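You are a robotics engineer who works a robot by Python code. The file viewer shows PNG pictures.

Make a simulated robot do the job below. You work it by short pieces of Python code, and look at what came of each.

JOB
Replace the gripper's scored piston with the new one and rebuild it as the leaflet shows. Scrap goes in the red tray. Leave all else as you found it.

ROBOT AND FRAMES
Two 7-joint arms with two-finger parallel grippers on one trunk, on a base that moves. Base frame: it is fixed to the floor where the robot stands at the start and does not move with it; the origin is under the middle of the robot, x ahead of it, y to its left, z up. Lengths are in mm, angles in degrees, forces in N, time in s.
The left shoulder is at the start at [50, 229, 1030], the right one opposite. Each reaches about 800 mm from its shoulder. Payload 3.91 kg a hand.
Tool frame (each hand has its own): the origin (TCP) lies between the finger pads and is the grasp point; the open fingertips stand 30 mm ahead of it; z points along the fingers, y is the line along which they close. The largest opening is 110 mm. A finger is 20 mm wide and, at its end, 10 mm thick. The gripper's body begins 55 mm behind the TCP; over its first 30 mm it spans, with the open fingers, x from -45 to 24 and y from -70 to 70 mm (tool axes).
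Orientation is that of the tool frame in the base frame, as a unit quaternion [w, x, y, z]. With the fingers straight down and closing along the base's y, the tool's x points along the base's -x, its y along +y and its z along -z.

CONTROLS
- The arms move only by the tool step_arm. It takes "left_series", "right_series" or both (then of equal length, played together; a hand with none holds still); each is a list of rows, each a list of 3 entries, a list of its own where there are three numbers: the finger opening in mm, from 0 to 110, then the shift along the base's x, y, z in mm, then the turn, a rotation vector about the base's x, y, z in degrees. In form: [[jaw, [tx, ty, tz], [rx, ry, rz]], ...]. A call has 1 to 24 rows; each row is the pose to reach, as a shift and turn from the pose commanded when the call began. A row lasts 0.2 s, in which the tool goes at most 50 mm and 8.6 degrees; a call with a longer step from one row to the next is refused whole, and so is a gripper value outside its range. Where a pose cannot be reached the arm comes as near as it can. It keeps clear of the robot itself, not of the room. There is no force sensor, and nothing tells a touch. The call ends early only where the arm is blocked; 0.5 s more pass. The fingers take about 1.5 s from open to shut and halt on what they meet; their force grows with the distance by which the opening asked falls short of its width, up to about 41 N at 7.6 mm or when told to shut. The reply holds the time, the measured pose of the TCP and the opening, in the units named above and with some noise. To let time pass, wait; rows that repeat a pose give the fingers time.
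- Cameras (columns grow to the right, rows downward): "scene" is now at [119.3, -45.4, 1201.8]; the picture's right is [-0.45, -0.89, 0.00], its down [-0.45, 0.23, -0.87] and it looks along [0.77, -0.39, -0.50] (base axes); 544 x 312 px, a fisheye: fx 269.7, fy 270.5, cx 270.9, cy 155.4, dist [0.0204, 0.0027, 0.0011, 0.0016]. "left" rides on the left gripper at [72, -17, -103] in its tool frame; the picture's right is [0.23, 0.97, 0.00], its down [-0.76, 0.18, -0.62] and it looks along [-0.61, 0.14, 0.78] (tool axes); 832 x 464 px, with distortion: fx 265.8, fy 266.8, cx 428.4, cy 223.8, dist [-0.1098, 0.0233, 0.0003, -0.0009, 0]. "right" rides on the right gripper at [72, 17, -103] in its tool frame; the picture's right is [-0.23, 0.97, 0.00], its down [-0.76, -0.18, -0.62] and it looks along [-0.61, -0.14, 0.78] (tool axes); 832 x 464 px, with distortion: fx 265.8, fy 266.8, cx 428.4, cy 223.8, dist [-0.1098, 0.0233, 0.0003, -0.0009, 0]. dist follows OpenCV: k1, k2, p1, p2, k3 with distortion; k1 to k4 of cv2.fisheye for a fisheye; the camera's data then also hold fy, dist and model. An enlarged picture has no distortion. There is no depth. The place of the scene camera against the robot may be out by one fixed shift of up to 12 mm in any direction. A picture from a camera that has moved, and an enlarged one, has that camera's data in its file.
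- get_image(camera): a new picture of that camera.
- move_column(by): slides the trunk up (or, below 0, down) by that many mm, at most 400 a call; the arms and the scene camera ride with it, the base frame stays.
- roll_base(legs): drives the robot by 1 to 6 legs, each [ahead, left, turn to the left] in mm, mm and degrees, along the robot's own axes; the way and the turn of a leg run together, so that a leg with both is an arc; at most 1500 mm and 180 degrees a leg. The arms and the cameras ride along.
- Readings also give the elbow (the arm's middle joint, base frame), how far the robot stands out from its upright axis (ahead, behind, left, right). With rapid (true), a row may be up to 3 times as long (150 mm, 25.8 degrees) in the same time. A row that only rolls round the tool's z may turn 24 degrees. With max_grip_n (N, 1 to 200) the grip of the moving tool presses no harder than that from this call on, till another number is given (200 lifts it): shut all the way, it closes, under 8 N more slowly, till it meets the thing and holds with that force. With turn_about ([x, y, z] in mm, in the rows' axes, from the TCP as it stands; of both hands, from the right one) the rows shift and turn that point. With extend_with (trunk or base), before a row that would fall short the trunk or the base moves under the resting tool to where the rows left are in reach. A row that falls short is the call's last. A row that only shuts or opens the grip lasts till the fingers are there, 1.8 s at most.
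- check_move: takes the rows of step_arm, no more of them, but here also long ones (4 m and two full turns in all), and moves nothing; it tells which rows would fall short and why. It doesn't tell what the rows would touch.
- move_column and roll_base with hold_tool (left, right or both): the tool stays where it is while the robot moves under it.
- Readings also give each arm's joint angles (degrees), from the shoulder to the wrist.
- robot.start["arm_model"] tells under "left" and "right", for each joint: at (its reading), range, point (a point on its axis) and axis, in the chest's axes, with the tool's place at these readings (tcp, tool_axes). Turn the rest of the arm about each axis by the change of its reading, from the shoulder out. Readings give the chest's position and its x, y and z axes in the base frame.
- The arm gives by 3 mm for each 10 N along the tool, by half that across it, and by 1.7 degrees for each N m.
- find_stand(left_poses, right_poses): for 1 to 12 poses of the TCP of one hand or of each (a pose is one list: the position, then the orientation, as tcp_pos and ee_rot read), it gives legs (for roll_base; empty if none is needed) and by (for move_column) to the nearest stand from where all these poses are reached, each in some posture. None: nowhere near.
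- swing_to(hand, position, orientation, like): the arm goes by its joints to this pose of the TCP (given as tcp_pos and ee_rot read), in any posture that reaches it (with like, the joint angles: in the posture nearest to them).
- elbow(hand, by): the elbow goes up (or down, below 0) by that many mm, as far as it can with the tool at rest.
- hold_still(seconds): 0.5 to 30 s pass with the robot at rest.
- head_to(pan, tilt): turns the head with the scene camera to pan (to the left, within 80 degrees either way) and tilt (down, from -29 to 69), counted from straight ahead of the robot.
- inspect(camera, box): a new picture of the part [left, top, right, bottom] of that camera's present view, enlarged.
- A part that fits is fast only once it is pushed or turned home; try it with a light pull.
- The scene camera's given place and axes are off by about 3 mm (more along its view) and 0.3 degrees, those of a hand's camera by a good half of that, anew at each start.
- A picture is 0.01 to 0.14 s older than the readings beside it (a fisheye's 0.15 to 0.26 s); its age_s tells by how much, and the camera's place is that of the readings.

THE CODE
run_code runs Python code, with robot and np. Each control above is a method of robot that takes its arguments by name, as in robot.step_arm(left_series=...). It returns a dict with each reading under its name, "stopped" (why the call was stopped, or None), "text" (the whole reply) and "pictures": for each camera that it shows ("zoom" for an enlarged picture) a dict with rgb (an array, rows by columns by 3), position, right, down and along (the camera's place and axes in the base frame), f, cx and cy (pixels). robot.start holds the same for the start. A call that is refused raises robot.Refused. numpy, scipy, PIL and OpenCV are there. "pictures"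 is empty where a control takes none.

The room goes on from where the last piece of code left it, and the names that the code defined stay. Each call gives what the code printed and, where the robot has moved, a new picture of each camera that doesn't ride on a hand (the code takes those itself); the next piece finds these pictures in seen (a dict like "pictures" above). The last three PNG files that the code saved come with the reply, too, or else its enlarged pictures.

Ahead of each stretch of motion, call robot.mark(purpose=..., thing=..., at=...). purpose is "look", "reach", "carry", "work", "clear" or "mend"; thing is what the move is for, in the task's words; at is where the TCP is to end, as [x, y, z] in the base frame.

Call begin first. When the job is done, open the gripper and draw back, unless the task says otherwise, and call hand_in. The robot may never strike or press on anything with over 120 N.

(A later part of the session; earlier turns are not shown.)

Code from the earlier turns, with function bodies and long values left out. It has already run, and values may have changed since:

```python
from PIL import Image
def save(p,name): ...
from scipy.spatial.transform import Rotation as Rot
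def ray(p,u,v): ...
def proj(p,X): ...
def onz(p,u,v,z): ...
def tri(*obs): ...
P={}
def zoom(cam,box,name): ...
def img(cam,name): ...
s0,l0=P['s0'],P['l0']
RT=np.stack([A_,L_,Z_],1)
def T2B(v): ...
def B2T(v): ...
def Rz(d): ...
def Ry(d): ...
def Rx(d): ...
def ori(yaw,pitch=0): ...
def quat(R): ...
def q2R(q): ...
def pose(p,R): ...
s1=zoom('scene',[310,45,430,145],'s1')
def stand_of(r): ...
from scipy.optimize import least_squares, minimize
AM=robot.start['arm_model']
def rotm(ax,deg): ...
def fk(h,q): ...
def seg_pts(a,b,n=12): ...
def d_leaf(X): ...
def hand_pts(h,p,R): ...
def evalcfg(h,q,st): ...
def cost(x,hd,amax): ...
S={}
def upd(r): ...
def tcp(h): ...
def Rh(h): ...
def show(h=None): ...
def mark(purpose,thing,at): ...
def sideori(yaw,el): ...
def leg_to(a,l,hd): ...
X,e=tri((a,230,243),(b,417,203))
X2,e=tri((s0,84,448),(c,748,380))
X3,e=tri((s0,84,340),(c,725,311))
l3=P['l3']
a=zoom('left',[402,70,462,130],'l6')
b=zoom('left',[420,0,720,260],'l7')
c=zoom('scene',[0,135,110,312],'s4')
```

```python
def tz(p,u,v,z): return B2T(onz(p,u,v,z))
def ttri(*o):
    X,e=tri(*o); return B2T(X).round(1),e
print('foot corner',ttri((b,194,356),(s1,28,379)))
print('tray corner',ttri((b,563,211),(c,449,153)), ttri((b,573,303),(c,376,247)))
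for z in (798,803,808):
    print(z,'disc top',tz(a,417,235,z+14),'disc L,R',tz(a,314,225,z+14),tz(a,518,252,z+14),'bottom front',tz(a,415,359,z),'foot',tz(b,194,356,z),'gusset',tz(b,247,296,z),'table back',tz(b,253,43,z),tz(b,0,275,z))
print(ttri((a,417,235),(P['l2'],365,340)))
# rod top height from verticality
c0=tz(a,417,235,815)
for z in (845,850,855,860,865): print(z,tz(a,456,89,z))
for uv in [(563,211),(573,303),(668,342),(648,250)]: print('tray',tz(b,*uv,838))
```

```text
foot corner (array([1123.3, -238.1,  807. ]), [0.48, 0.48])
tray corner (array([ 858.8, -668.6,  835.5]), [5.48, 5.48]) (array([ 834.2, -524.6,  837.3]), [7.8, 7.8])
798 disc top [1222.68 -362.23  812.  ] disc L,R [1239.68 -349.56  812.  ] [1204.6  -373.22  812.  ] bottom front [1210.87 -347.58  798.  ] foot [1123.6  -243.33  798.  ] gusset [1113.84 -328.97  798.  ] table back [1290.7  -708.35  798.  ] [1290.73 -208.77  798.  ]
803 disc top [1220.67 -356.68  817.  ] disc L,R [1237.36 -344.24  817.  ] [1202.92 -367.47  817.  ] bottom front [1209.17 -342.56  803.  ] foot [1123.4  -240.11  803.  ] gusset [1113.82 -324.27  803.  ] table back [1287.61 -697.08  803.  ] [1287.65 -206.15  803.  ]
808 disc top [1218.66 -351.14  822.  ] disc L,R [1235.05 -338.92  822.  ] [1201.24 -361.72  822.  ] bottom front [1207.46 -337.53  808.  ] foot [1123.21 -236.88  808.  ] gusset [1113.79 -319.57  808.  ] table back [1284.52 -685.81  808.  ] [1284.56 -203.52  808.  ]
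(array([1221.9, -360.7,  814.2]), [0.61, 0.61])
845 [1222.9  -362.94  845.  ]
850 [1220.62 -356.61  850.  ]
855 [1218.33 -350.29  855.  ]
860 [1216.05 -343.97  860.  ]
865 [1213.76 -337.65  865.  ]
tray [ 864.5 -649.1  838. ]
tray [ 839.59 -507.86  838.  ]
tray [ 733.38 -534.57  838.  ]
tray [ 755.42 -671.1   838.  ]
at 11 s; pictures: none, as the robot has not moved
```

```python
def onl(p,u,v,l,ax=1):
    o,d=ray(p,u,v); o=B2T(o); d=B2T(d); return o+d*(l-o[ax])/d[ax]
print('gusset top',onl(b,521,101,-325),'edge',onl(b,600,3,-239),onl(b,415,445,-239))
GB=np.array([1114,803.]); GT=onl(b,521,101,-325)[[0,2]]
def d_gus(X):
    X=np.atleast_2d(X); v=GT-GB; s=np.clip(((X[:,[0,2]]-GB)@v)/(v@v),0,1)
    w=X[:,[0,2]]-(GB+s[:,None]*v); d=np.linalg.norm(w,axis=1)*(w[:,0]>0)
    return np.hypot(d,X[:,1]+325)
def stand():
    x,y,hd=S['robot x, y, heading']; c=B2T(S['chest position']); return (c[0],c[1],hd+23.5,c[2])
def ik(h,p,R,q0,st=None,w=None):
    st=st or stand(); rg=np.array(AM[h]['range']); Rt=RT.T@R; q0=np.clip(np.array(q0,float),rg[:,0]+2.1,rg[:,1]-2.1)
    def rs(q):
        pp,RR,_=evalcfg(h,q,st); return np.r_[pp-p,200*Rot.from_matrix(RR@Rt.T).as_rotvec(),0.02*(q-q0)]
    o=least_squares(rs,q0,bounds=(rg[:,0]+2,rg[:,1]-2)); return o.x,np.linalg.norm(o.fun[:6])
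rod=np.array([1221.5,-360,838.])
for dz in (0,-60):
  for yaw in (-62,-66,-70,-74):
    for el in (26,30):
        R=sideori(yaw,el); z=(RT.T@R)[:,2]; p=rod-z*18; st=list(stand()); st[3]+=dz
        q,e=ik('left',p,R,[69,72,-84,48,-29,31,-68],st); pp,RR,pts=evalcfg('left',q,st); hp=hand_pts('left',pp,RR)
        print(dz,yaw,el,'err',round(e,1),q.round(0),'arm-leaf',round(d_leaf(seg_pts(pts[3],pts[5])).min()-50),'hand-gus',round(d_gus(hp).min()),'amax',round(hp[:,0].max()),'zmin',round(hp[:,2].min()),'elb',pts[3].round(0))
```

```text
gusset top [1055.84 -325.   1001.62] edge [1076.83 -239.   1052.44] [ 963.94 -239.    859.  ]
0 -62 26 err 0.0 [ 64.  68. -81.  45. -24.  20. -69.] arm-leaf 56 hand-gus 10 amax 1262 zmin 830 elb [ 909.  -16. 1018.]
0 -62 30 err 0.0 [ 70.  68. -89.  44. -31.  22. -59.] arm-leaf 49 hand-gus 12 amax 1264 zmin 836 elb [ 911.  -23. 1029.]
0 -66 26 err 0.0 [ 63.  66. -78.  40. -22.  27. -75.] arm-leaf 62 hand-gus 17 amax 1268 zmin 830 elb [ 908.  -25. 1013.]
0 -66 30 err 0.0 [ 68.  66. -84.  39. -28.  29. -67.] arm-leaf 55 hand-gus 18 amax 1269 zmin 836 elb [ 910.  -31. 1022.]
0 -70 26 err 0.0 [ 63.  63. -76.  32. -21.  35. -80.] arm-leaf 66 hand-gus 25 amax 1273 zmin 830 elb [ 906.  -39. 1008.]
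0 -70 30 err 0.0 [ 67.  63. -81.  31. -26.  37. -73.] arm-leaf 58 hand-gus 26 amax 1274 zmin 836 elb [ 907.  -45. 1017.]
0 -74 26 err 0.0 [ 65.  58. -75.  20. -21.  45. -85.] arm-leaf 62 hand-gus 32 amax 1278 zmin 830 elb [ 902.  -66. 1003.]
0 -74 30 err 0.0 [ 68.  58. -80.  19. -25.  46. -80.] arm-leaf 54 hand-gus 34 amax 1279 zmin 836 elb [ 902.  -73. 1011.]
-60 -62 26 err 0.0 [ 78.  73. -91.  52. -38.  21. -52.] arm-leaf 61 hand-gus 10 amax 1262 zmin 830 elb [913.  -0. 991.]
-60 -62 30 err 0.0 [ 82.  72. -95.  50. -46.  25. -44.] arm-leaf 54 hand-gus 12 amax 1264 zmin 836 elb [914.  -7. 998.]
-60 -66 26 err 0.0 [ 75.  71. -86.  47. -33.  27. -61.] arm-leaf 69 hand-gus 17 amax 1268 zmin 830 elb [913.  -7. 985.]
-60 -66 30 err 0.0 [ 79.  70. -90.  45. -40.  30. -54.] arm-leaf 61 hand-gus 18 amax 1269 zmin 836 elb [914. -14. 992.]
-60 -70 26 err 0.0 [ 73.  69. -83.  41. -30.  34. -68.] arm-leaf 74 hand-gus 25 amax 1273 zmin 830 elb [913. -18. 980.]
-60 -70 30 err 0.0 [ 78.  68. -87.  39. -36.  37. -62.] arm-leaf 66 hand-gus 26 amax 1274 zmin 836 elb [913. -25. 987.]
-60 -74 26 err 0.0 [ 73.  66. -81.  33. -28.  42. -74.] arm-leaf 76 hand-gus 32 amax 1278 zmin 830 elb [912. -34. 976.]
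-60 -74 30 err 0.0 [ 77.  65. -85.  32. -33.  44. -69.] arm-leaf 68 hand-gus 34 amax 1279 zmin 836 elb [912. -42. 983.]
at 11 s; pictures: none, as the robot has not moved
```

```python
from scipy.spatial.transform import Slerp
CMD={}; JAW={'left':110.,'right':110.}
def path_rows(h,wps,ref='meas',v=40,w=7.5,blend=0,jaw=None,minrows=2,ease=True):
    """wps: list of (pos in bench axes, R or None); one flowing path"""
    p0,R0_=(tcp(h),Rh(h)) if ref=='meas' else CMD[h]
    ps=[p0];Rs=[R0_]
    for wp in wps: ps.append(np.array(wp[0],float)); Rs.append(Rs[-1] if wp[1] is None else wp[1])
    vs=[(wp[2] if len(wp)>2 else v) for wp in wps]
    dur=[max(np.linalg.norm(ps[i+1]-ps[i])/vs[i],np.degrees(Rot.from_matrix(Rs[i+1]@Rs[i].T).magnitude())/w,1e-3) for i in range(len(wps))]
    T=np.r_[0,np.cumsum(dur)]; sl=Slerp(T,Rot.from_matrix(np.array(Rs))); ps=np.array(ps)
    n=max(minrows,int(np.ceil(T[-1]))+(1 if ease else 0))
    wt=np.ones(n)
    if ease and n>=3: wt[0]=wt[-1]=0.55
    ts=np.cumsum(wt)/wt.sum()*T[-1]; ts[-1]=T[-1]
    j0=JAW[h]; j1=j0 if jaw is None else jaw; rows=[]
    for i,t in enumerate(ts):
        p=np.array([np.interp(t,T,ps[:,k]) for k in range(3)]); R=sl(min(t,T[-1])).as_matrix()
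        rows.append([float(j1),[float(x) for x in T2B(p-p0)],[float(x) for x in Rot.from_matrix(R@R0_.T).as_rotvec(degrees=True)]])
    return rows,(ps[-1],Rs[-1]),j1
def go(h,wps,ref='meas',jaw=None,check=False,quiet=False,kw={},**k):
    rows,end,j=path_rows(h,wps,ref,jaw=jaw,**k)
    if check: print(robot.check_move(**{h+'_series':rows})['text']); return
    r=upd(robot.step_arm(**{h+'_series':rows},**kw)); CMD[h]=end; JAW[h]=j
    if r['stopped']: print('STOPPED',r['text'])
    if not quiet: show(h); print('  rows',len(rows),'off target',(tcp(h)-end[0]).round(1),'rot',Rot.from_matrix(Rh(h)@end[1].T).as_rotvec(degrees=True).round(1))
    return r
def grip(h,jaw,n=None,rows=1):
    kw={} if n is None else {'max_grip_n':n}
    r=upd(robot.step_arm(**{h+'_series':[[float(jaw),[0,0,0],[0,0,0]]]*rows},**kw)); JAW[h]=jaw
    print('grip',h,S[h+'_width'],'tcp',tcp(h).round(1),r['stopped']); return r
Rg=sideori(-70,30); zg=(RT.T@Rg)[:,2]
pg=rod-zg*18
go('left',[(pg-zg*65+[0,0,8],Rg)],jaw=44,check=True)
mark('reach','new piston',pg)
go('left',[(pg-zg*65+[0,0,8],Rg)],jaw=44,v=35)
img('left','l3'); uv=proj(P['l3'],T2B(rod))[0]; print(uv)
a2=zoom('left',[uv[0]-60,uv[1]-45,uv[0]+60,uv[1]+75],'l8')
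```

```text
every row is in reach
left tcp [1197.6 -293.5  886.3] z [0.294, -0.815, -0.5] y [-0.94, -0.34, 0.001] w 43.7 q [62.3, 80.0, -74.8, 55.7, -35.0, 31.6, -62.6] elb [ 907.   42. 1042.]
t 12.5 stop None base [370.8 -59.6] -66.7 chest z 1074.9
  rows 7 off target [ 0.6 -1.1 -1.2] rot [-0.   0.1 -0.1]
[424.62 152.11]
at 12 s; pictures: scene, l3.png, l8.png
```

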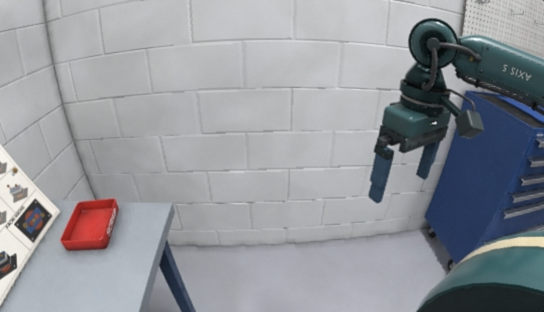

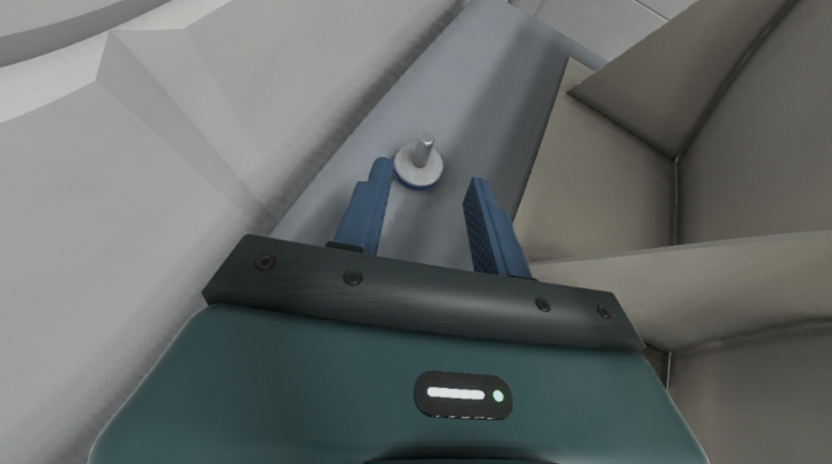

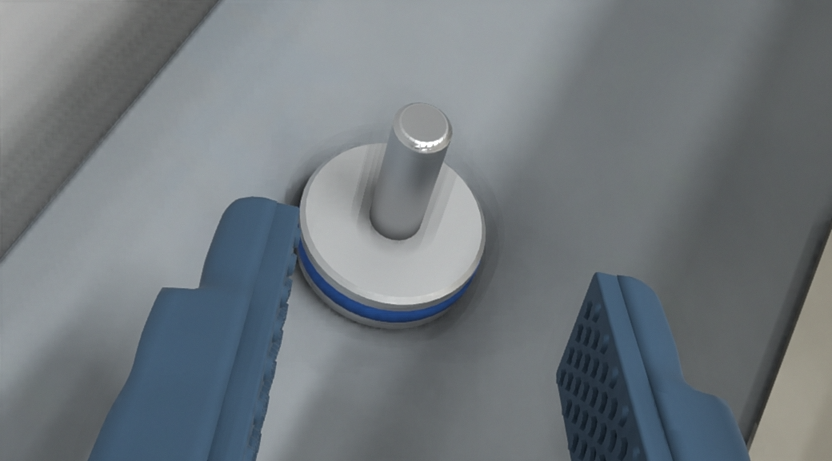

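```python
from PIL import ImageDraw
def circ(c,r,n=72): t=np.linspace(0,2*np.pi,n); return np.array(c)+np.stack([r*np.cos(t),r*np.sin(t),0*t],1)
def overlay(p,curves,name,scale=1,col=(255,0,255)):
    im=Image.fromarray(p['rgb']).convert('RGB')
    if scale!=1: im=im.resize((im.width*scale,im.height*scale),Image.LANCZOS)
    d=ImageDraw.Draw(im)
    for cv in curves:
        uv=(proj(p,np.atleast_2d(cv)@RT.T)+.5)*scale-.5
        if len(uv)==1: u,v=uv[0]; d.line([u-5,v,u+5,v],fill=col); d.line([u,v-5,u,v+5],fill=col)
        else: d.line([tuple(x) for x in uv],fill=col,width=1)
    im.save(name+'.png')
print('rod top',ttri((a,456,89),(a2,424,123)))
print('rod root',ttri((a,420,229),(a2,397,216)))
for z in (808,812,816,820):
    for p,Lp,Rp in ((a,(314,225),(518,252)),(a2,(300,213),(486,232))):
        l,r=tz(p,*Lp,z),tz(p,*Rp,z); print(z,(l+r)/2,np.linalg.norm(l-r).round(2))
for z in (843,846,849,852): print(z,tz(a,456,89,z),tz(a2,424,123,z))
for z in (812,815,818): print(z,tz(a2,397,216,z),np.linalg.norm(tz(a2,371,214,z)-tz(a2,422,220,z)))
```

```text
rod top (array([1226.6, -374.3,  836.2]), [0.39, 0.39])
rod root (array([1226.1, -373.3,  804. ]), [0.27, 0.27])
808 [1223.74 -365.82  808.  ] 42.93
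808 [1224.85 -368.78  808.  ] 43.31
812 [1222.14 -361.39  812.  ] 42.31
812 [1224.23 -366.09  812.  ] 42.41
816 [1220.54 -356.96  816.  ] 41.7
816 [1223.6 -363.4  816. ] 41.52
820 [1218.94 -352.54  820.  ] 41.08
820 [1222.98 -360.72  820.  ] 40.62
843 [1223.82 -365.46  843.  ] [1225.02 -369.04  843.  ]
846 [1222.44 -361.67  846.  ] [1224.45 -366.58  846.  ]
849 [1221.07 -357.88  849.  ] [1223.87 -364.11  849.  ]
852 [1219.7  -354.09  852.  ] [1223.29 -361.64  852.  ]
812 [1224.59 -367.96  812.  ] 11.670914497258252
815 [1224.11 -365.91  815.  ] 11.48624812863051
818 [1223.64 -363.87  818.  ] 11.3015817600032
at 12 s; pictures: none, as the robot has not moved
```

```python
ps=[robot.get_image(camera='left')['pictures']['left'] for i in range(8)]
for k in ('position','along','right'): 
    x=np.array([p[k] for p in ps]); print(k,np.round(x.mean(0),4).tolist(),np.round(x.std(0),5).tolist())
print([np.round(a2[k],4).tolist() for k in ('position','along','right')],a2['f'],a2['cx'],a2['cy'])
print([np.round(P['l3'][k],4).tolist() for k in ('position','along','right')])
print([np.round(a[k],4).tolist() for k in ('position','along','right')],a['f'],a['cx'],a['cy'])
print([np.round(l3[k],4).tolist() for k in ('position','along','right')])
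def crop(p,box,name,s=4):
    im=Image.fromarray(p['rgb']).crop(box); im.resize((im.width*s,im.height*s),Image.BICUBIC).save(name+'.png')
crop(a,(280,50,560,380),'c1',3); crop(a2,(270,80,520,350),'c2',3)
img('left','l9')
```

```text
position [1000.3, -695.2, 1001.6] [0.0, 0.0, 0.0]
along [-0.1659, -0.3641, -0.9165] [0.0, 0.0, 0.0]
right [-0.9787, -0.0525, 0.198] [0.0, 0.0, 0.0]
[[1000.3, -695.2, 1001.6], [-0.1659, -0.3641, -0.9165], [-0.9787, -0.0525, 0.198]] 997.6 428.9 448.9
[[1000.3, -695.2, 1001.6], [-0.1659, -0.3641, -0.9165], [-0.9787, -0.0525, 0.198]]
[[997.3, -496.1, 1086.8], [-0.1333, -0.4122, -0.9013], [-0.9709, -0.1285, 0.2022]] 1896.0 388.2 1136.9
[[997.3, -496.1, 1086.8], [-0.1333, -0.4122, -0.9013], [-0.9709, -0.1285, 0.2022]]
at 12 s; pictures: c1.png, c2.png, l9.png
```

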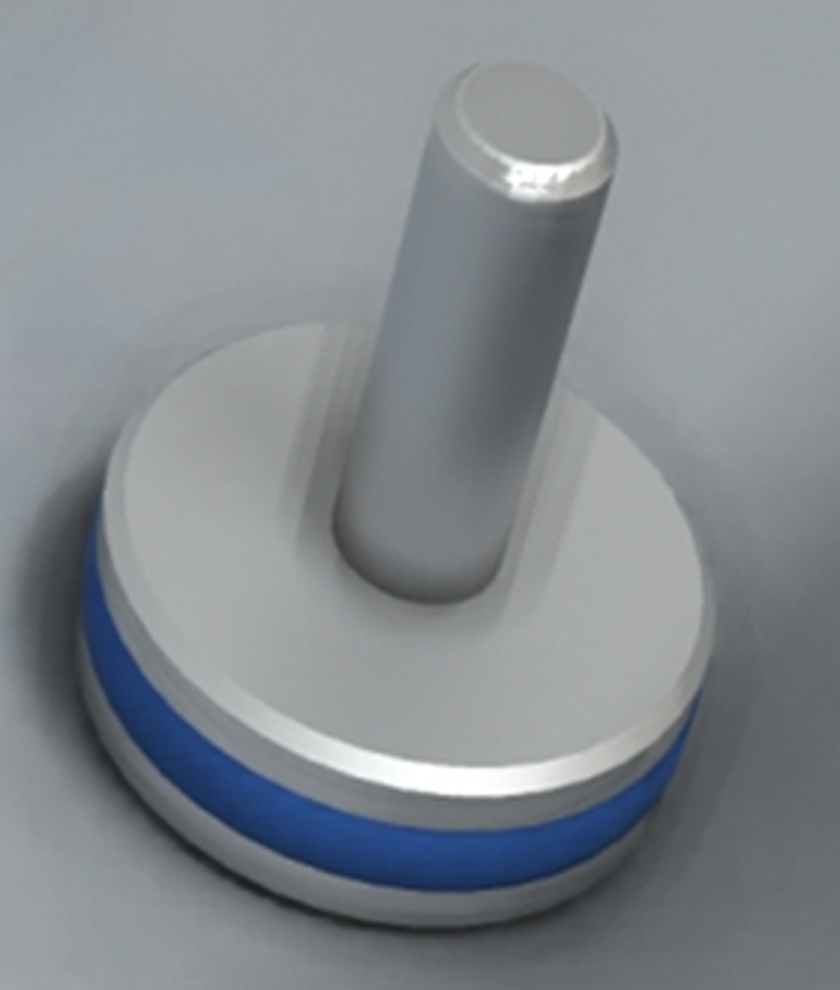

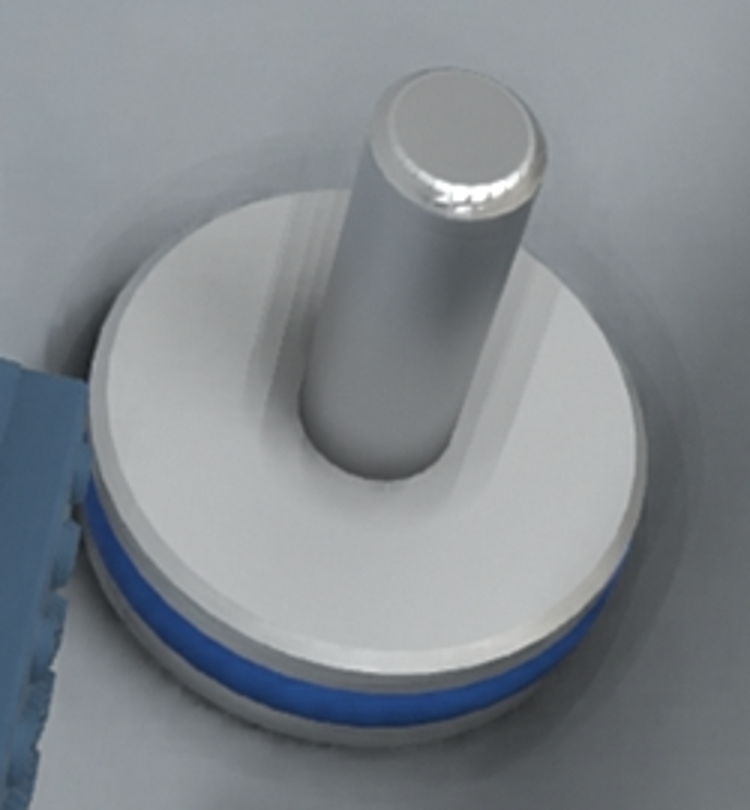

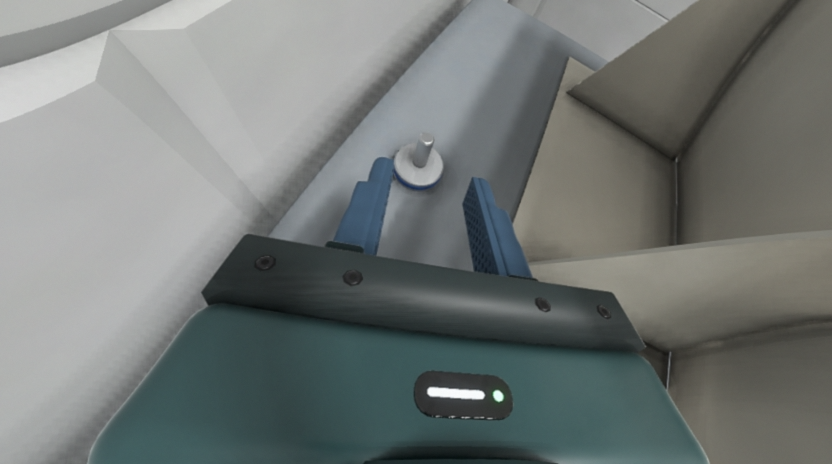

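```python
def uncrop(pts,box,s): return [((u+.5)/s-.5+box[0],(v+.5)/s-.5+box[1]) for u,v in pts]
top1=uncrop([(320,322),(200,355),(124,490),(470,767),(640,452),(701,590),(300,732),(620,728)],(280,50),3)
top2=uncrop([(330,190),(220,213),(108,395),(400,650),(580,310),(634,460),(200,582),(560,598)],(270,80),3)
r1=uncrop([(457,100),(510,62),(605,125),(550,163)],(280,50),3); r2=uncrop([(392,115),(450,68),(533,135),(475,182)],(270,80),3)
def circfit(p,pts,z):
    X=np.array([tz(p,u,v,z)[:2] for u,v in pts]); A=np.c_[2*X,np.ones(len(X))]; s=np.linalg.lstsq(A,(X**2).sum(1),rcond=None)[0]
    r=np.sqrt(s[2]+s[:2]@s[:2]); return s[:2],r,np.std(np.linalg.norm(X-s[:2],axis=1))
for z in (804,808,812,816,820): print(z,circfit(a,top1,z),circfit(a2,top2,z))
for z in (838,842,846,850): print(z,circfit(a,r1,z)[:2],circfit(a2,r2,z)[:2])
# fingertips in the tool frame
pl=P['l3']; Rl=Rh('left'); pt=np.array(S['left_tcp_pos']); w=S['left_width']/2
overlay(a2,[B2T(pt+Rl@np.array([x,y,30]))[None] for x in(-10,10) for y in (-w,w)]+[np.array([B2T(pt+Rl@np.array([x,y,z])) for z in (30,-20)]) for x in(-10,10) for y in (-w,w)],'c1',2)
```

```text
804 (array([1226.61, -372.37]), np.float64(20.669408333440714), np.float64(0.22170178680382568)) (array([1226.27, -372.61]), np.float64(20.950647662760737), np.float64(0.18171176628379343))
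808 (array([1224.99, -367.91]), np.float64(20.377054608839227), np.float64(0.21856597652367077)) (array([1225.62, -369.89]), np.float64(20.526545483379333), np.float64(0.1780333904480893))
812 (array([1223.37, -363.46]), np.float64(20.08470088413335), np.float64(0.21543016624345687)) (array([1224.98, -367.18]), np.float64(20.102443303965853), np.float64(0.1743550146124127))
816 (array([1221.76, -359.  ]), np.float64(19.79234715948904), np.float64(0.21229435596338095)) (array([1224.34, -364.47]), np.float64(19.678341124559626), np.float64(0.1706766387767149))
820 (array([1220.14, -354.54]), np.float64(19.499993434825477), np.float64(0.20915854568331166)) (array([1223.7 , -361.76]), np.float64(19.254238945142998), np.float64(0.16699826294100772))
838 (array([1226.26, -372.35]), np.float64(4.676591827259278)) (array([1226.2 , -373.55]), np.float64(4.786528668799834))
842 (array([1224.43, -367.28]), np.float64(4.601405463469759)) (array([1225.42, -370.25]), np.float64(4.6694986277922705))
846 (array([1222.6 , -362.21]), np.float64(4.526219099491574)) (array([1224.65, -366.95]), np.float64(4.55246858711331))
850 (array([1220.77, -357.15]), np.float64(4.451032736073648)) (array([1223.87, -363.65]), np.float64(4.435438546211539))
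at 12 s; pictures: c1.png
```

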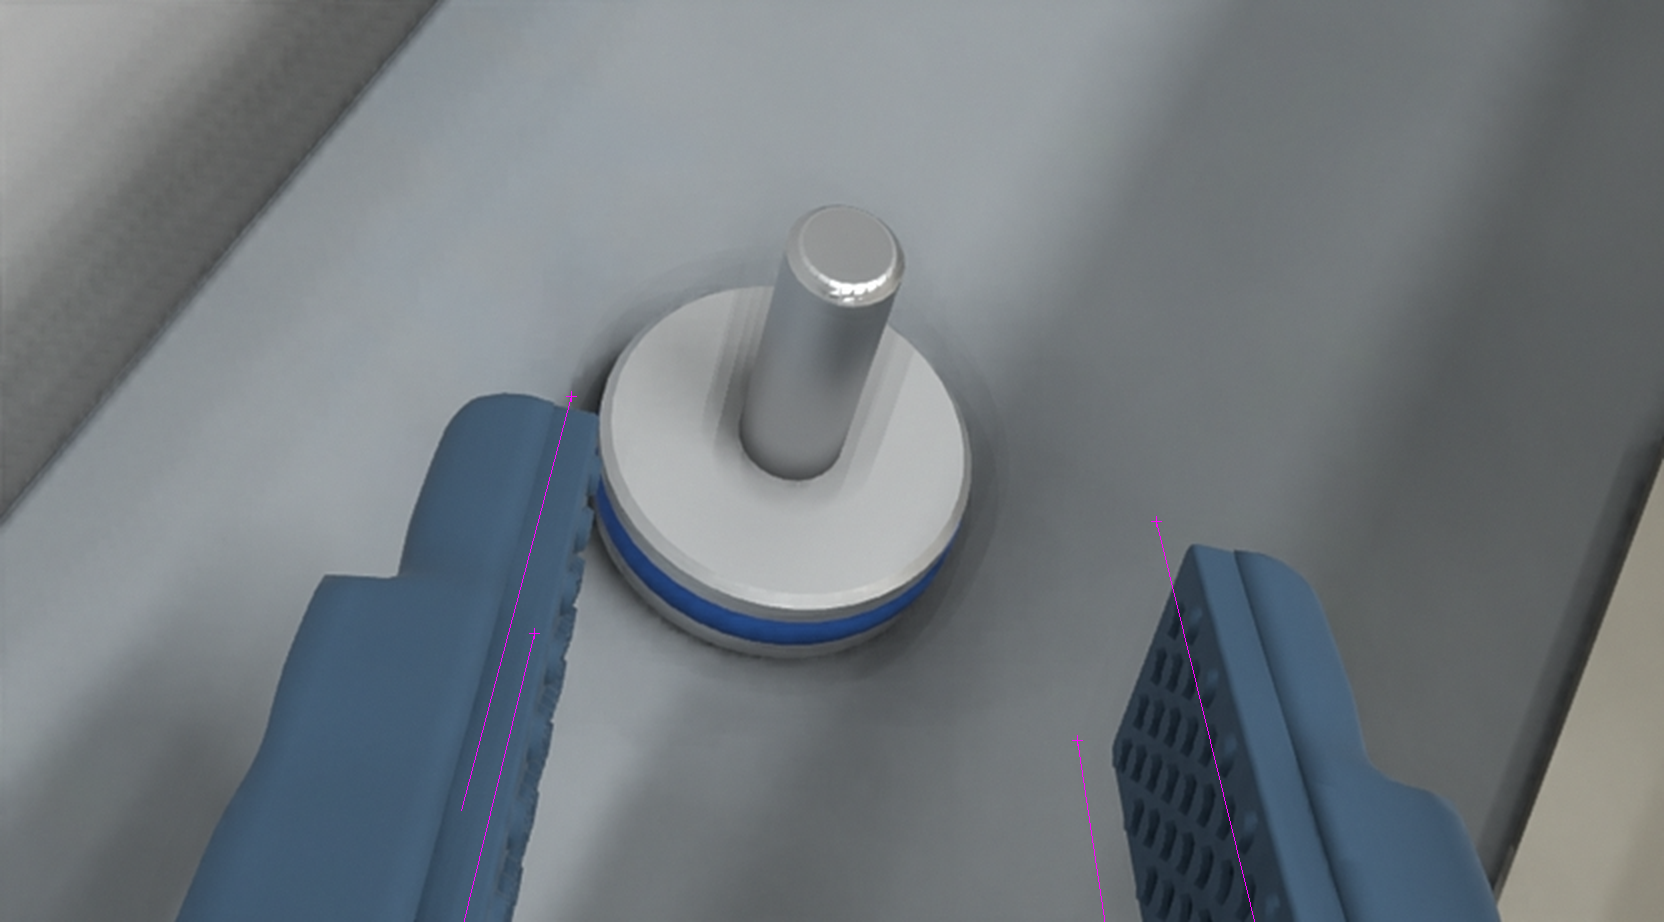

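```python
rod=np.array([1228.3,-370.5,835.])
Rg=sideori(-67,30); zg=(RT.T@Rg)[:,2]; pg=rod-zg*18
q,e=ik('left',pg,Rg,S['left_joint angles']); pp,RR,pts=evalcfg('left',q,stand()); hp=hand_pts('left',pp,RR)
print(q.round(0),e,'arm-leaf',round(d_leaf(seg_pts(pts[3],pts[5])).min()-50),'hand-gus',round(d_gus(hp).min()),'amax',round(hp[:,0].max()),'zmin',round(hp[:,2].min()))
rows,_,_=path_rows('left',[(pg,Rg)],v=22); t=robot.check_move(left_series=rows)['text']; print(t)
if 'every row' in t:
    mark('reach','new piston',pg)
    go('left',[(pg,Rg)],v=22)
    img('left','l3'); a3=zoom('left',[368,110,488,230],'l8')
```

```text
[ 65.  60. -74.  29. -35.  35. -69.] 0.021082088897041936 arm-leaf 46 hand-gus 20 amax 1277 zmin 833
every row is in reach
left tcp [1223.7 -355.1  846.8] z [0.341, -0.798, -0.498] y [-0.92, -0.391, -0.003] w 43.7 q [64.7, 61.0, -72.4, 30.2, -36.5, 34.4, -67.8] elb [ 906.  -56. 1010.]
t 13.9 stop None base [370.8 -59.6] -66.7 chest z 1074.9
  rows 5 off target [1.5 1.  2.8] rot [-0.2 -0.2  0. ]
at 14 s; pictures: scene, l3.png, l8.png
```

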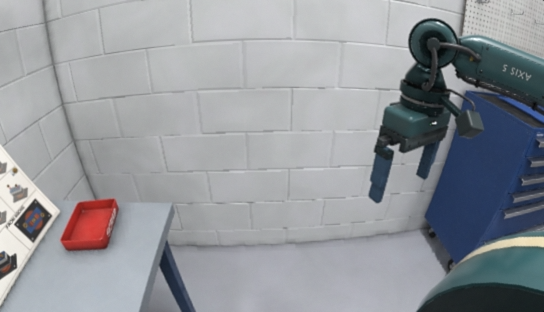

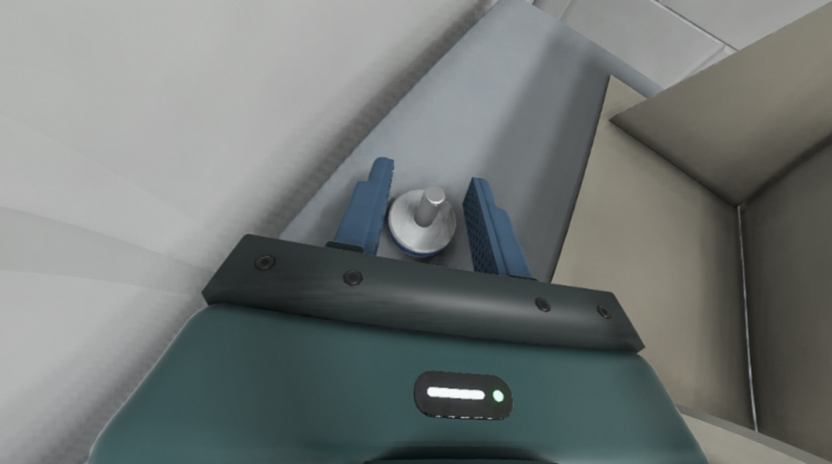

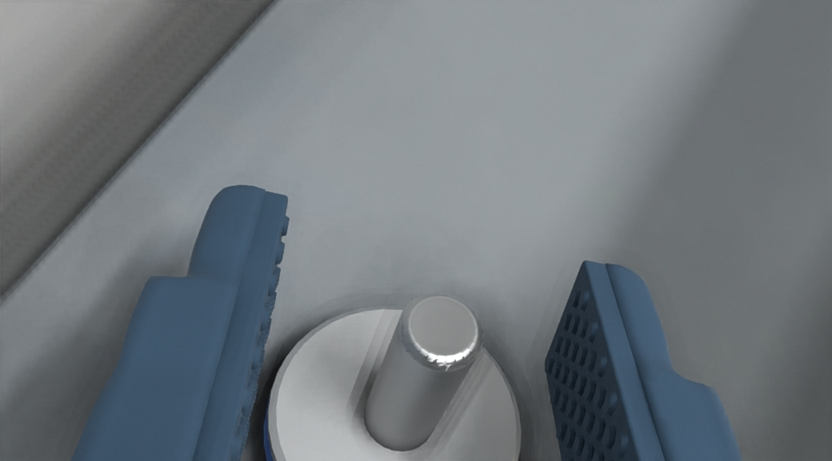

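```python
def intool(h,X): return Rh(h).T@(T2B(X)-np.array(S[h+'_tcp_pos']))
for o in [((a3,441,326),(a2,423.7,121)),((a3,441,326),(a,456.7,87))]:
    X,e=ttri(*o); print(X,e,intool('left',X))
for z in (840,845,850): print(z,np.linalg.norm(tz(a3,402,325,z)-tz(a3,481,341,z)))
print('cam in tool',Rh('left').T@(a3['position']-np.array(S['left_tcp_pos'])),Rh('left').T@a3['along'])
for uv in [(288,196),(584,261),(545,369)]:
    o,d=ray(a3,*uv); o=Rh('left').T@(o-np.array(S['left_tcp_pos'])); d=Rh('left').T@d; print(o+d*(30-o[2])/d[2])
```

```text
[1223.8 -360.6  853.3] [0.66, 0.66] [8.18 2.03 1.18]
[1224.8 -367.   842. ] [0.45, 0.45] [ 1.51  3.65 12.25]
840 11.317778084865841
845 10.850873048361684
850 10.383968011857274
cam in tool [  71.81  -16.6  -104.63] [-0.6   0.14  0.78]
[  7.01 -20.62  30.  ]
[ 6.74 24.45 30.  ]
[-13.45  24.73  30.  ]
at 14 s; pictures: none, as the robot has not moved
```

```python
a4=zoom('left',[382,180,462,262],'l8')
print(a4['f'],a4['cx'],a4['cy'],a4['position'],a3['position'])
r=robot.inspect(camera='left',box=[560,40,832,300]); a5=r['pictures']['zoom']; save(a5,'l9b.png'); print(r['text'])
```

```text
1491.1 452.2 246.1 [ 997.3 -758.7  961.2] [ 997.3 -758.7  961.2]
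1.56 times; it has an f, cx and cy of its own
at 14 s; pictures: l8.png, l9b.png
```

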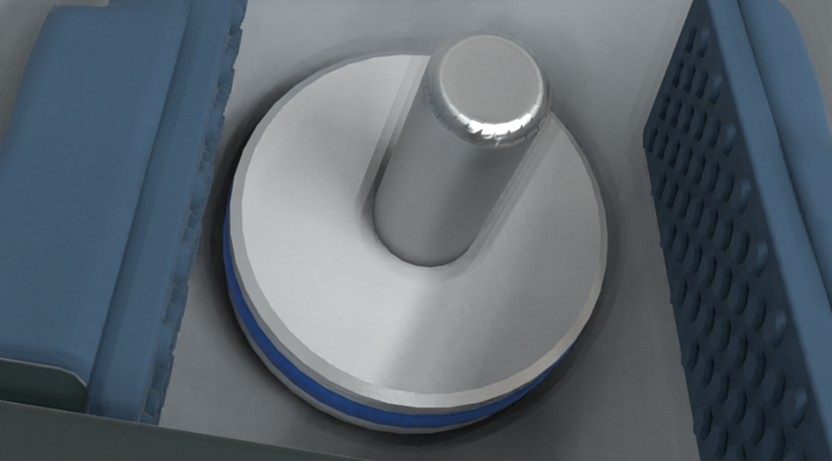

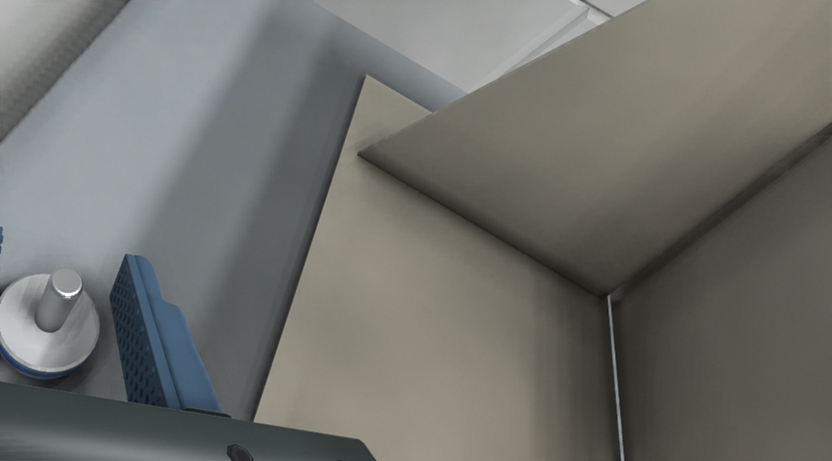

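```python
top3=[(400,55),(310,83),(262,140),(242,215),(275,315),(350,378),(440,393),(520,373),(585,305),(602,230),(580,155)]
for z in (804,808,812,816,820):
    print(z,[ (np.round(c[0],1).tolist(),round(c[1],2),round(c[2],2)) for c in (circfit(a,top1,z),circfit(a2,top2,z),circfit(a4,top3,z))])
for z in (838,842,846,850,854): print(z,tz(a4,488,80,z),intool('left',tz(a4,488,80,z)))
print('foot far corner',ttri((a5,367,75),(b,347,122)),'gusset2',ttri((a5,358,154),(b,334,158)))
```

```text
804 [([1226.6, -372.4], np.float64(20.67), np.float64(0.22)), ([1226.3, -372.6], np.float64(20.95), np.float64(0.18)), ([1225.1, -368.7], np.float64(21.11), np.float64(0.14))]
808 [([1225.0, -367.9], np.float64(20.38), np.float64(0.22)), ([1225.6, -369.9], np.float64(20.53), np.float64(0.18)), ([1224.9, -366.9], np.float64(20.58), np.float64(0.14))]
812 [([1223.4, -363.5], np.float64(20.08), np.float64(0.22)), ([1225.0, -367.2], np.float64(20.1), np.float64(0.17)), ([1224.7, -365.1], np.float64(20.04), np.float64(0.13))]
816 [([1221.8, -359.0], np.float64(19.79), np.float64(0.21)), ([1224.3, -364.5], np.float64(19.68), np.float64(0.17)), ([1224.5, -363.3], np.float64(19.5), np.float64(0.13))]
820 [([1220.1, -354.5], np.float64(19.5), np.float64(0.21)), ([1223.7, -361.8], np.float64(19.25), np.float64(0.17)), ([1224.3, -361.5], np.float64(18.97), np.float64(0.12))]
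838 [1225.42 -369.    838.  ] [-0.93  3.88 16.05]
842 [1225.15 -366.7   842.  ] [ 1.44  3.21 12.13]
846 [1224.88 -364.4   846.  ] [3.8  2.55 8.21]
850 [1224.61 -362.1   850.  ] [6.16 1.88 4.3 ]
854 [1224.34 -359.79  854.  ] [8.52 1.22 0.38]
foot far corner (array([1127.8, -665.9,  796.5]), [0.51, 0.51]) gusset2 (array([1116.5, -583.1,  796.7]), [0.28, 0.28])
at 14 s; pictures: none, as the robot has not moved
```

```python
mark('reach','new piston',tcp('left'))
grip('left',0)
g1=zoom('left',[382,160,472,262],'g1')
w=S['left_width']
if 7<w<14:
    p0=CMD['left'][0]
    mark('carry','new piston',[1120,-110,985])
    go('left',[(p0+[-3,6,30],None,18),(p0+[-30,75,70],None),([1120,-110,985],None)],ref='cmd')
    g2=zoom('left',[382,160,472,262],'g2'); img('left','l3')
```

```text
grip left 10.7 tcp [1223.3 -353.5  846. ] None
left tcp [1119.  -104.9  987.2] z [0.339, -0.798, -0.499] y [-0.92, -0.392, 0.002] w 10.7 q [73.7, 120.2, -82.6, 91.6, -36.2, 35.2, -55.2] elb [ 807.  217. 1115.]
t 17.2 stop None base [370.8 -59.6] -66.7 chest z 1074.5
  rows 10 off target [-1.   5.1  2.2] rot [-0.1  0.1  0.1]
at 17 s; pictures: scene, g1.png, g2.png, l3.png
```

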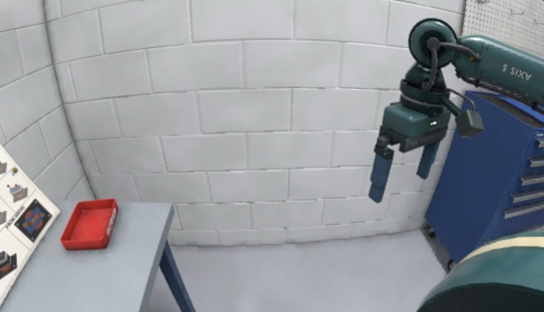

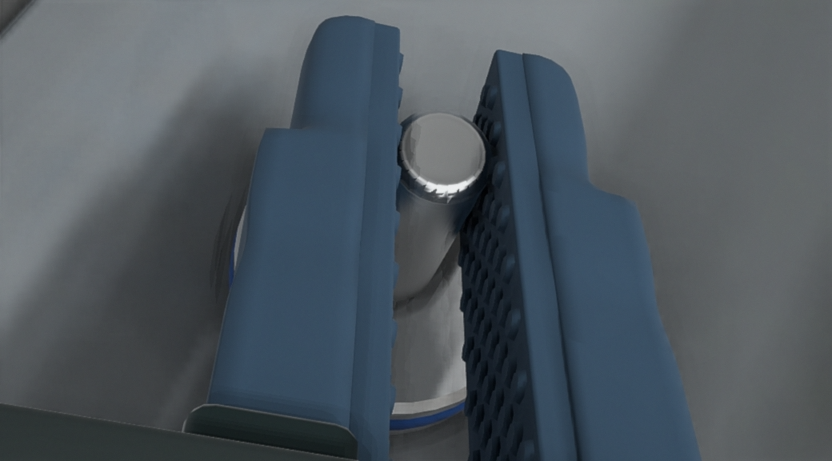

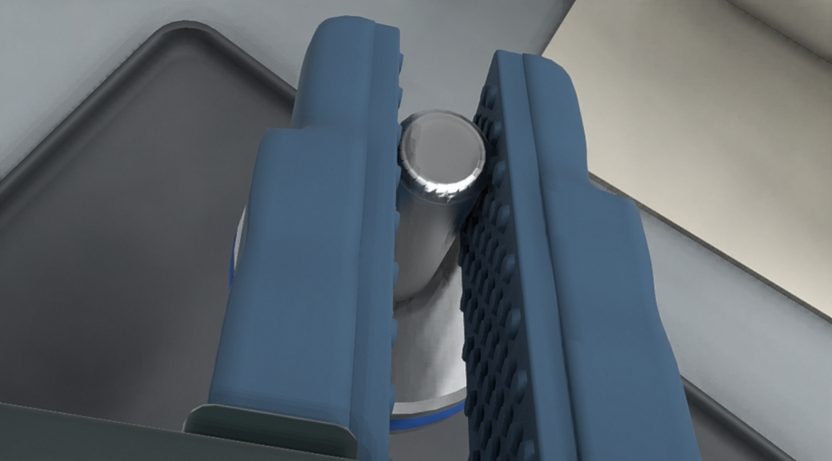

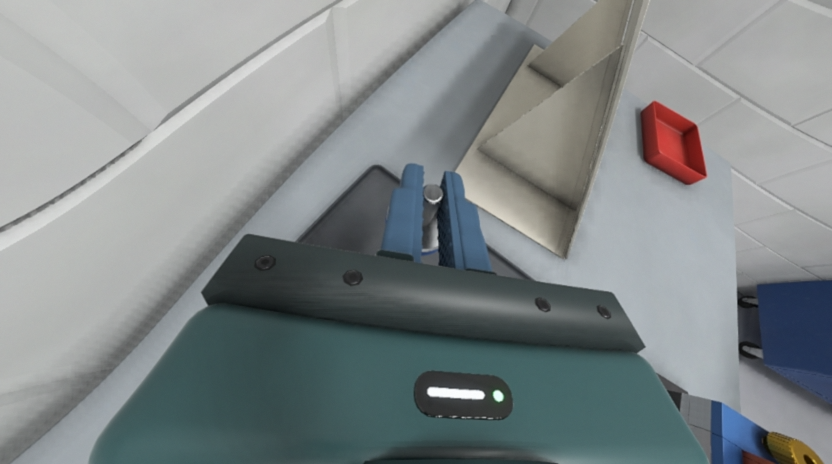

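```python
qr=S['right_joint angles']
for zc in (1130,1200):
  st=(365,60,0,zc); print('chest',zc)
  for yaw in (90,-90):
    q=np.array(qr); q[6]=0
    for nm,p in dict(fixhi=(772,-70,1020),fix=(772,-70,880),t1=(830,-290,835),t2=(670,-220,835),t3=(670,-440,835),tray=(780,-570,880)).items():
        q,e=ik('right',np.array(p,float),ori(yaw),q,st); _,_,pts=evalcfg('right',q,st); print(' ',yaw,nm,q.round(0),round(e,1),pts[3].round(0))
```

```text
chest 1130
  90 fixhi [-56. 145.  64. 111. -65.  77. 156.] 0.1 [ 638. -332. 1272.]
  90 fix [-64. 145.  49. 116. -81.  54. 161.] 24.0 [ 657. -334. 1233.]
  90 t1 [-64. 132.  31.  94. -71.  51. 120.] 0.0 [ 615. -393. 1209.]
  90 t2 [ -57.  119.   26.  133. -102.   54.  157.] 0.0 [ 558. -435. 1203.]
  90 t3 [ -60.   78.   45.  109. -101.   78.  101.] 0.0 [ 379. -475. 1093.]
  90 tray [-64. 107.  38.  61. -70.  71.  72.] 0.0 [ 515. -462. 1161.]
  -90 fixhi [-56. 145.  64. 111. -65.  76. -24.] 0.0 [ 638. -332. 1272.]
  -90 fix [-64. 145.  49. 116. -81.  54. -19.] 24.0 [ 657. -334. 1233.]
  -90 t1 [-64. 132.  31.  94. -71.  51. -60.] 0.0 [ 615. -393. 1208.]
  -90 t2 [ -56.  119.   26.  133. -102.   54.  -23.] 0.0 [ 558. -435. 1203.]
  -90 t3 [ -60.   78.   45.  109. -101.   78.  -79.] 0.0 [ 379. -475. 1093.]
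  -90 tray [ -64.  107.   38.   61.  -70.   71. -108.] 0.0 [ 515. -461. 1161.]
chest 1200
  90 fixhi [-64. 145.  61. 113. -75.  70. 160.] 1.5 [ 657. -332. 1307.]
  90 fix [-64. 145.  37. 118. -87.  40. 163.] 58.1 [ 656. -337. 1300.]
  90 t1 [-64. 145.  11.  94. -55.  28. 113.] 23.1 [ 654. -344. 1295.]
  90 t2 [ -64.  138.   14.  125. -110.   32.  170.] 4.7 [ 632. -374. 1284.]
  90 t3 [-38. 109. -13. 103. -82.  36. 104.] 0.0 [ 491. -463. 1266.]
  90 tray [-64. 124.   0.  60. -29.  48.  57.] 7.7 [ 579. -427. 1258.]
  -90 fixhi [-64. 145.  61. 113. -75.  70. -20.] 1.5 [ 657. -332. 1307.]
  -90 fix [-64. 145.  37. 118. -87.  40. -17.] 58.0 [ 656. -337. 1300.]
  -90 t1 [-64. 145.  11.  94. -55.  28. -67.] 23.1 [ 654. -344. 1295.]
  -90 t2 [ -64.  141.   12.  126. -114.   30.   -4.] 0.1 [ 642. -361. 1289.]
  -90 t3 [-38. 109. -13. 103. -82.  36. -76.] 0.0 [ 491. -463. 1266.]
  -90 tray [ -64.  124.    0.   60.  -29.   48. -123.] 7.7 [ 579. -427. 1258.]
at 17 s; pictures: none, as the robot has not moved
```

```python
for zc,a0,l0 in ((1130,365,60),(1200,365,60),(1160,340,20)):
  st=(a0,l0,0,zc); print('chest',zc,a0,l0)
  for sgn in (1,-1):
    q0=np.array([75,50,-70,100,80*sgn,-80*sgn,0.])
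    for nm,p in dict(fixhi=(772,-70,1020),fix=(772,-70,880),t1=(830,-290,835),t2=(670,-220,835),t3=(670,-440,835),tray=(780,-570,880)).items():
        q,e=ik('right',np.array(p,float),ori(90*sgn),q0,st); _,_,pts=evalcfg('right',q,st); print(' ',90*sgn,nm,q.round(0),round(e,1),pts[3].round(0))
```

```text
chest 1130 365 60
  90 fixhi [  88.   37.  -73.  111.   94. -106.  -16.] 0.0 [ 673. -342. 1127.]
  90 fix [ 74.  39. -83. 112.  78. -92. -18.] 0.0 [ 660. -349. 1064.]
  90 t1 [ 68.  62. -80.  94.  79. -82. -58.] 0.0 [ 569. -432. 1072.]
  90 t2 [ 62.  75. -84. 133.  70. -80. -31.] 0.0 [ 504. -463. 1086.]
  90 t3 [ 63.  98. -86. 109.  86. -67. -78.] 0.0 [ 396. -479. 1142.]
  90 tray [  68.   77.  -73.   61.   88.  -84. -106.] 0.0 [ 499. -467. 1102.]
  -90 fixhi [ 91.  38. -76. 111. -84. 103. -16.] 0.0 [ 671. -344. 1138.]
  -90 fix [  77.   39.  -86.  112. -101.   90.  -18.] 0.0 [ 662. -350. 1076.]
  -90 t1 [  71.   62.  -83.   94. -100.   81.  -57.] 0.0 [ 571. -433. 1078.]
  -90 t2 [  63.   75.  -85.  133. -110.   79.  -31.] 0.0 [ 504. -463. 1087.]
  -90 t3 [ 62.  98. -85. 109. -94.  67. -78.] 0.0 [ 396. -479. 1142.]
  -90 tray [  71.   77.  -76.   61.  -91.   83. -106.] 0.0 [ 500. -467. 1105.]
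chest 1200 365 60
  90 fixhi [ 81.  39. -78. 113.  86. -99. -17.] 0.0 [ 667. -348. 1165.]
  90 fix [ 68.  38. -88. 108.  70. -85. -20.] 0.0 [ 653. -344. 1105.]
  90 t1 [ 62.  58. -83.  88.  76. -73. -59.] 0.0 [ 576. -422. 1118.]
  90 t2 [ 56.  71. -91. 126.  61. -71. -30.] 0.0 [ 516. -455. 1132.]
  90 t3 [ 56.  92. -90. 103.  82. -56. -76.] 0.0 [ 424. -479. 1194.]
  90 tray [  60.   73.  -74.   56.   90.  -75. -108.] 0.0 [ 512. -460. 1150.]
  -90 fixhi [ 84.  39. -81. 113. -92.  97. -17.] 0.0 [ 667. -350. 1176.]
  -90 fix [  71.   38.  -91.  108. -108.   82.  -19.] 0.0 [ 657. -344. 1116.]
  -90 t1 [  65.   58.  -87.   88. -103.   71.  -58.] 0.0 [ 579. -422. 1125.]
  -90 t2 [  57.   71.  -92.  126. -119.   71.  -30.] 0.0 [ 517. -455. 1134.]
  -90 t3 [ 56.  92. -90. 103. -98.  56. -76.] 0.0 [ 424. -479. 1194.]
  -90 tray [  63.   73.  -78.   56.  -88.   74. -108.] 0.0 [ 513. -460. 1154.]
chest 1160 340 20
  90 fixhi [  86.   30.  -76.  103.   89. -102.  -17.] 0.0 [ 669. -345. 1146.]
  90 fix [ 73.  30. -85. 102.  75. -89. -19.] 0.0 [ 657. -347. 1080.]
  90 t1 [ 67.  53. -82.  88.  77. -79. -55.] 0.0 [ 579. -444. 1084.]
  90 t2 [ 62.  64. -87. 126.  66. -80. -25.] 0.0 [ 528. -478. 1087.]
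  90 t3 [ 60.  90. -85. 109.  81. -66. -69.] 0.0 [ 409. -519. 1151.]
  90 tray [  66.   73.  -74.   64.   87.  -81. -100.] 0.0 [ 492. -500. 1120.]
  -90 fixhi [ 89.  30. -80. 103. -88. 100. -17.] 0.0 [ 668. -348. 1159.]
  -90 fix [  76.   30.  -89.  102. -103.   86.  -18.] 0.0 [ 660. -348. 1094.]
  -90 t1 [  70.   53.  -86.   88. -102.   78.  -54.] 0.0 [ 581. -444. 1093.]
  -90 t2 [  63.   64.  -89.  126. -113.   79.  -25.] 0.0 [ 530. -478. 1091.]
  -90 t3 [ 60.  90. -85. 109. -99.  66. -69.] 0.0 [ 409. -519. 1151.]
  -90 tray [  69.   73.  -78.   64.  -92.   80. -100.] 0.0 [ 493. -500. 1124.]
at 17 s; pictures: none, as the robot has not moved
```

```python
mark('carry','new piston',[740,230,1085])
upd(robot.move_column(by=95))
upd(robot.roll_base(legs=[leg_to(360,30,0)]))
upd(robot.head_to(pan=-25,tilt=50)); show()
st=stand()
for yaw in (-50,-65,-80):
    q,e=ik('left',np.array([745,200,1070.]),sideori(yaw,30),S['left_joint angles']); _,_,pts=evalcfg('left',q,st); print(yaw,q.round(0),e.round(1),pts[3].round(0),pts[5].round(0))
img('right','r3'); img('left','l3')
```

```text
left tcp [ 714.6  690.4 1081.7] z [0.868, -0.018, -0.497] y [-0.021, -1.0, -0.0] w 10.7 q [74.8, 120.0, -83.2, 91.5, -37.2, 35.5, -54.7] elb [ 294.  537. 1205.]
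right tcp [ 658.4 -349.4 1130.2] z [-0.0, 0.002, -1.0] y [0.019, 1.0, 0.002] w 109.8 q [14.7, 111.7, 4.3, 122.9, -61.5, 94.3, -148.1] elb [ 393. -489. 1289.]
t 23.6 stop None base [366.8  28.2] -1.4 chest z 1170.9
-50 [ 79.  88. -80. 142. -99.  30.  10.] 5.2 [ 461.  566. 1168.] [ 646.  329. 1165.]
-65 [ 80.  86. -81. 135. -67.  33. -29.] 0.0 [ 466.  565. 1167.] [ 675.  349. 1165.]
-80 [ 81.  82. -81. 126. -47.  45. -54.] 0.0 [ 491.  561. 1164.] [ 716.  362. 1165.]
at 24 s; pictures: scene, r3.png, l3.png
```

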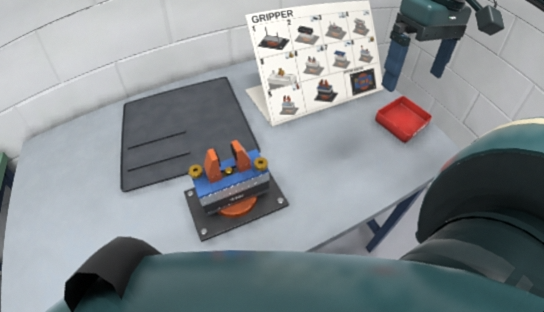

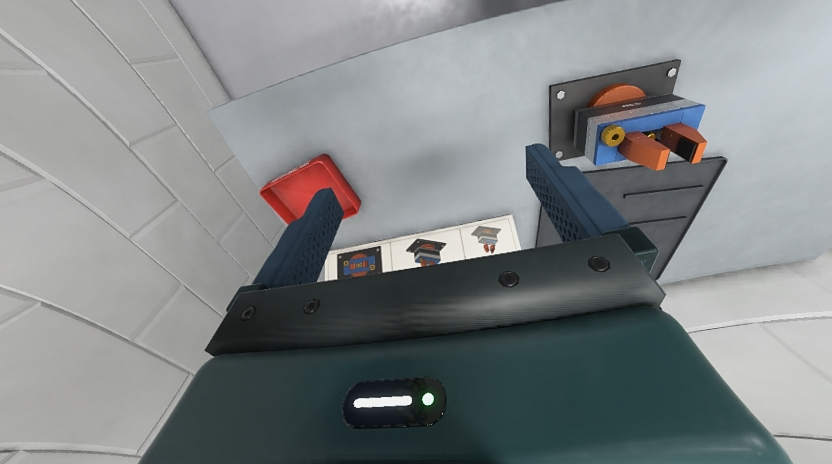

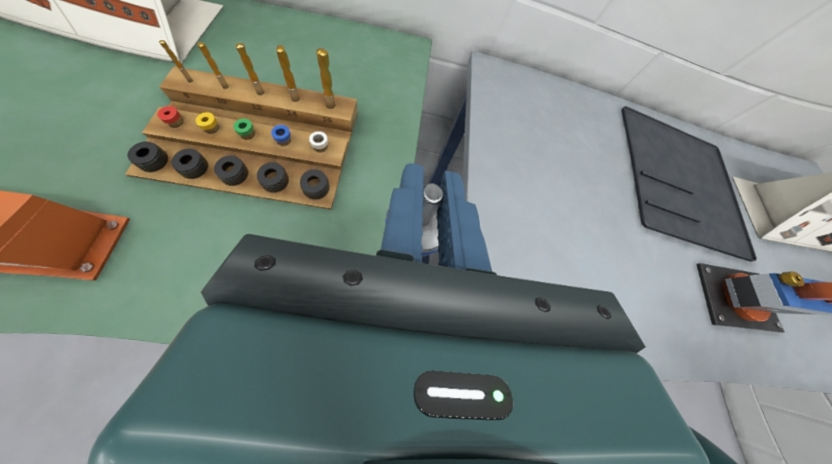

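```python
zoom('scene',[240,0,390,130],'f1'); zoom('scene',[305,55,390,110],'f2'); zoom('scene',[320,10,385,72],'f3')
```

```text
at 24 s; pictures: f1.png, f2.png, f3.png
```

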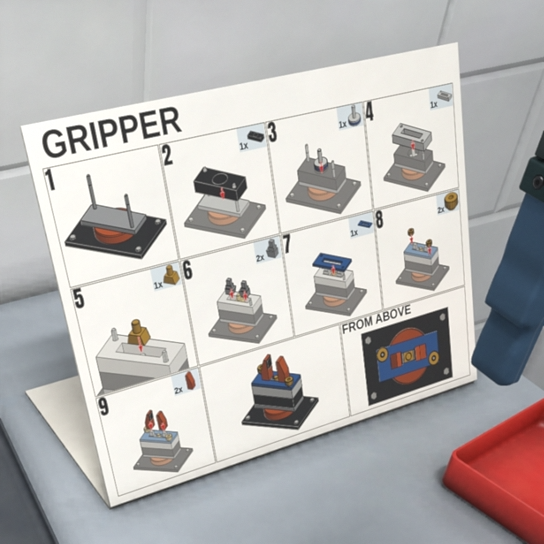

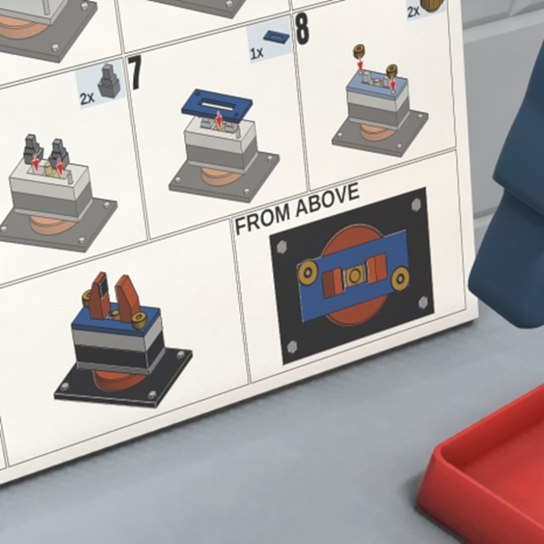

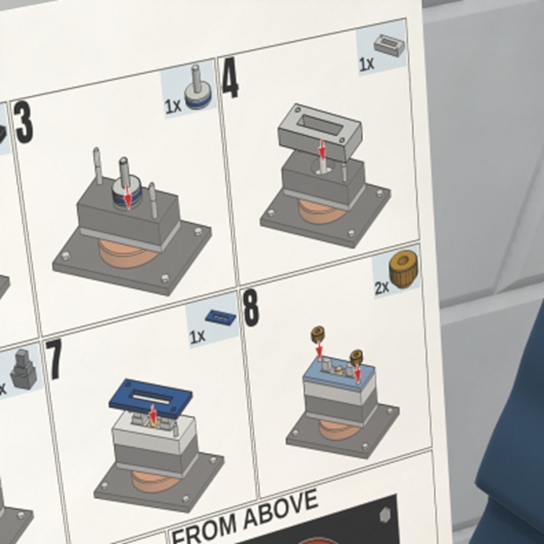

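```python
ms=zoom('scene',[180,132,292,244],'ms'); mr=zoom('right',[540,55,720,175],'mr'); ml=zoom('left',[690,250,832,345],'ml')
```

```text
at 24 s; pictures: ms.png, mr.png, ml.png
```

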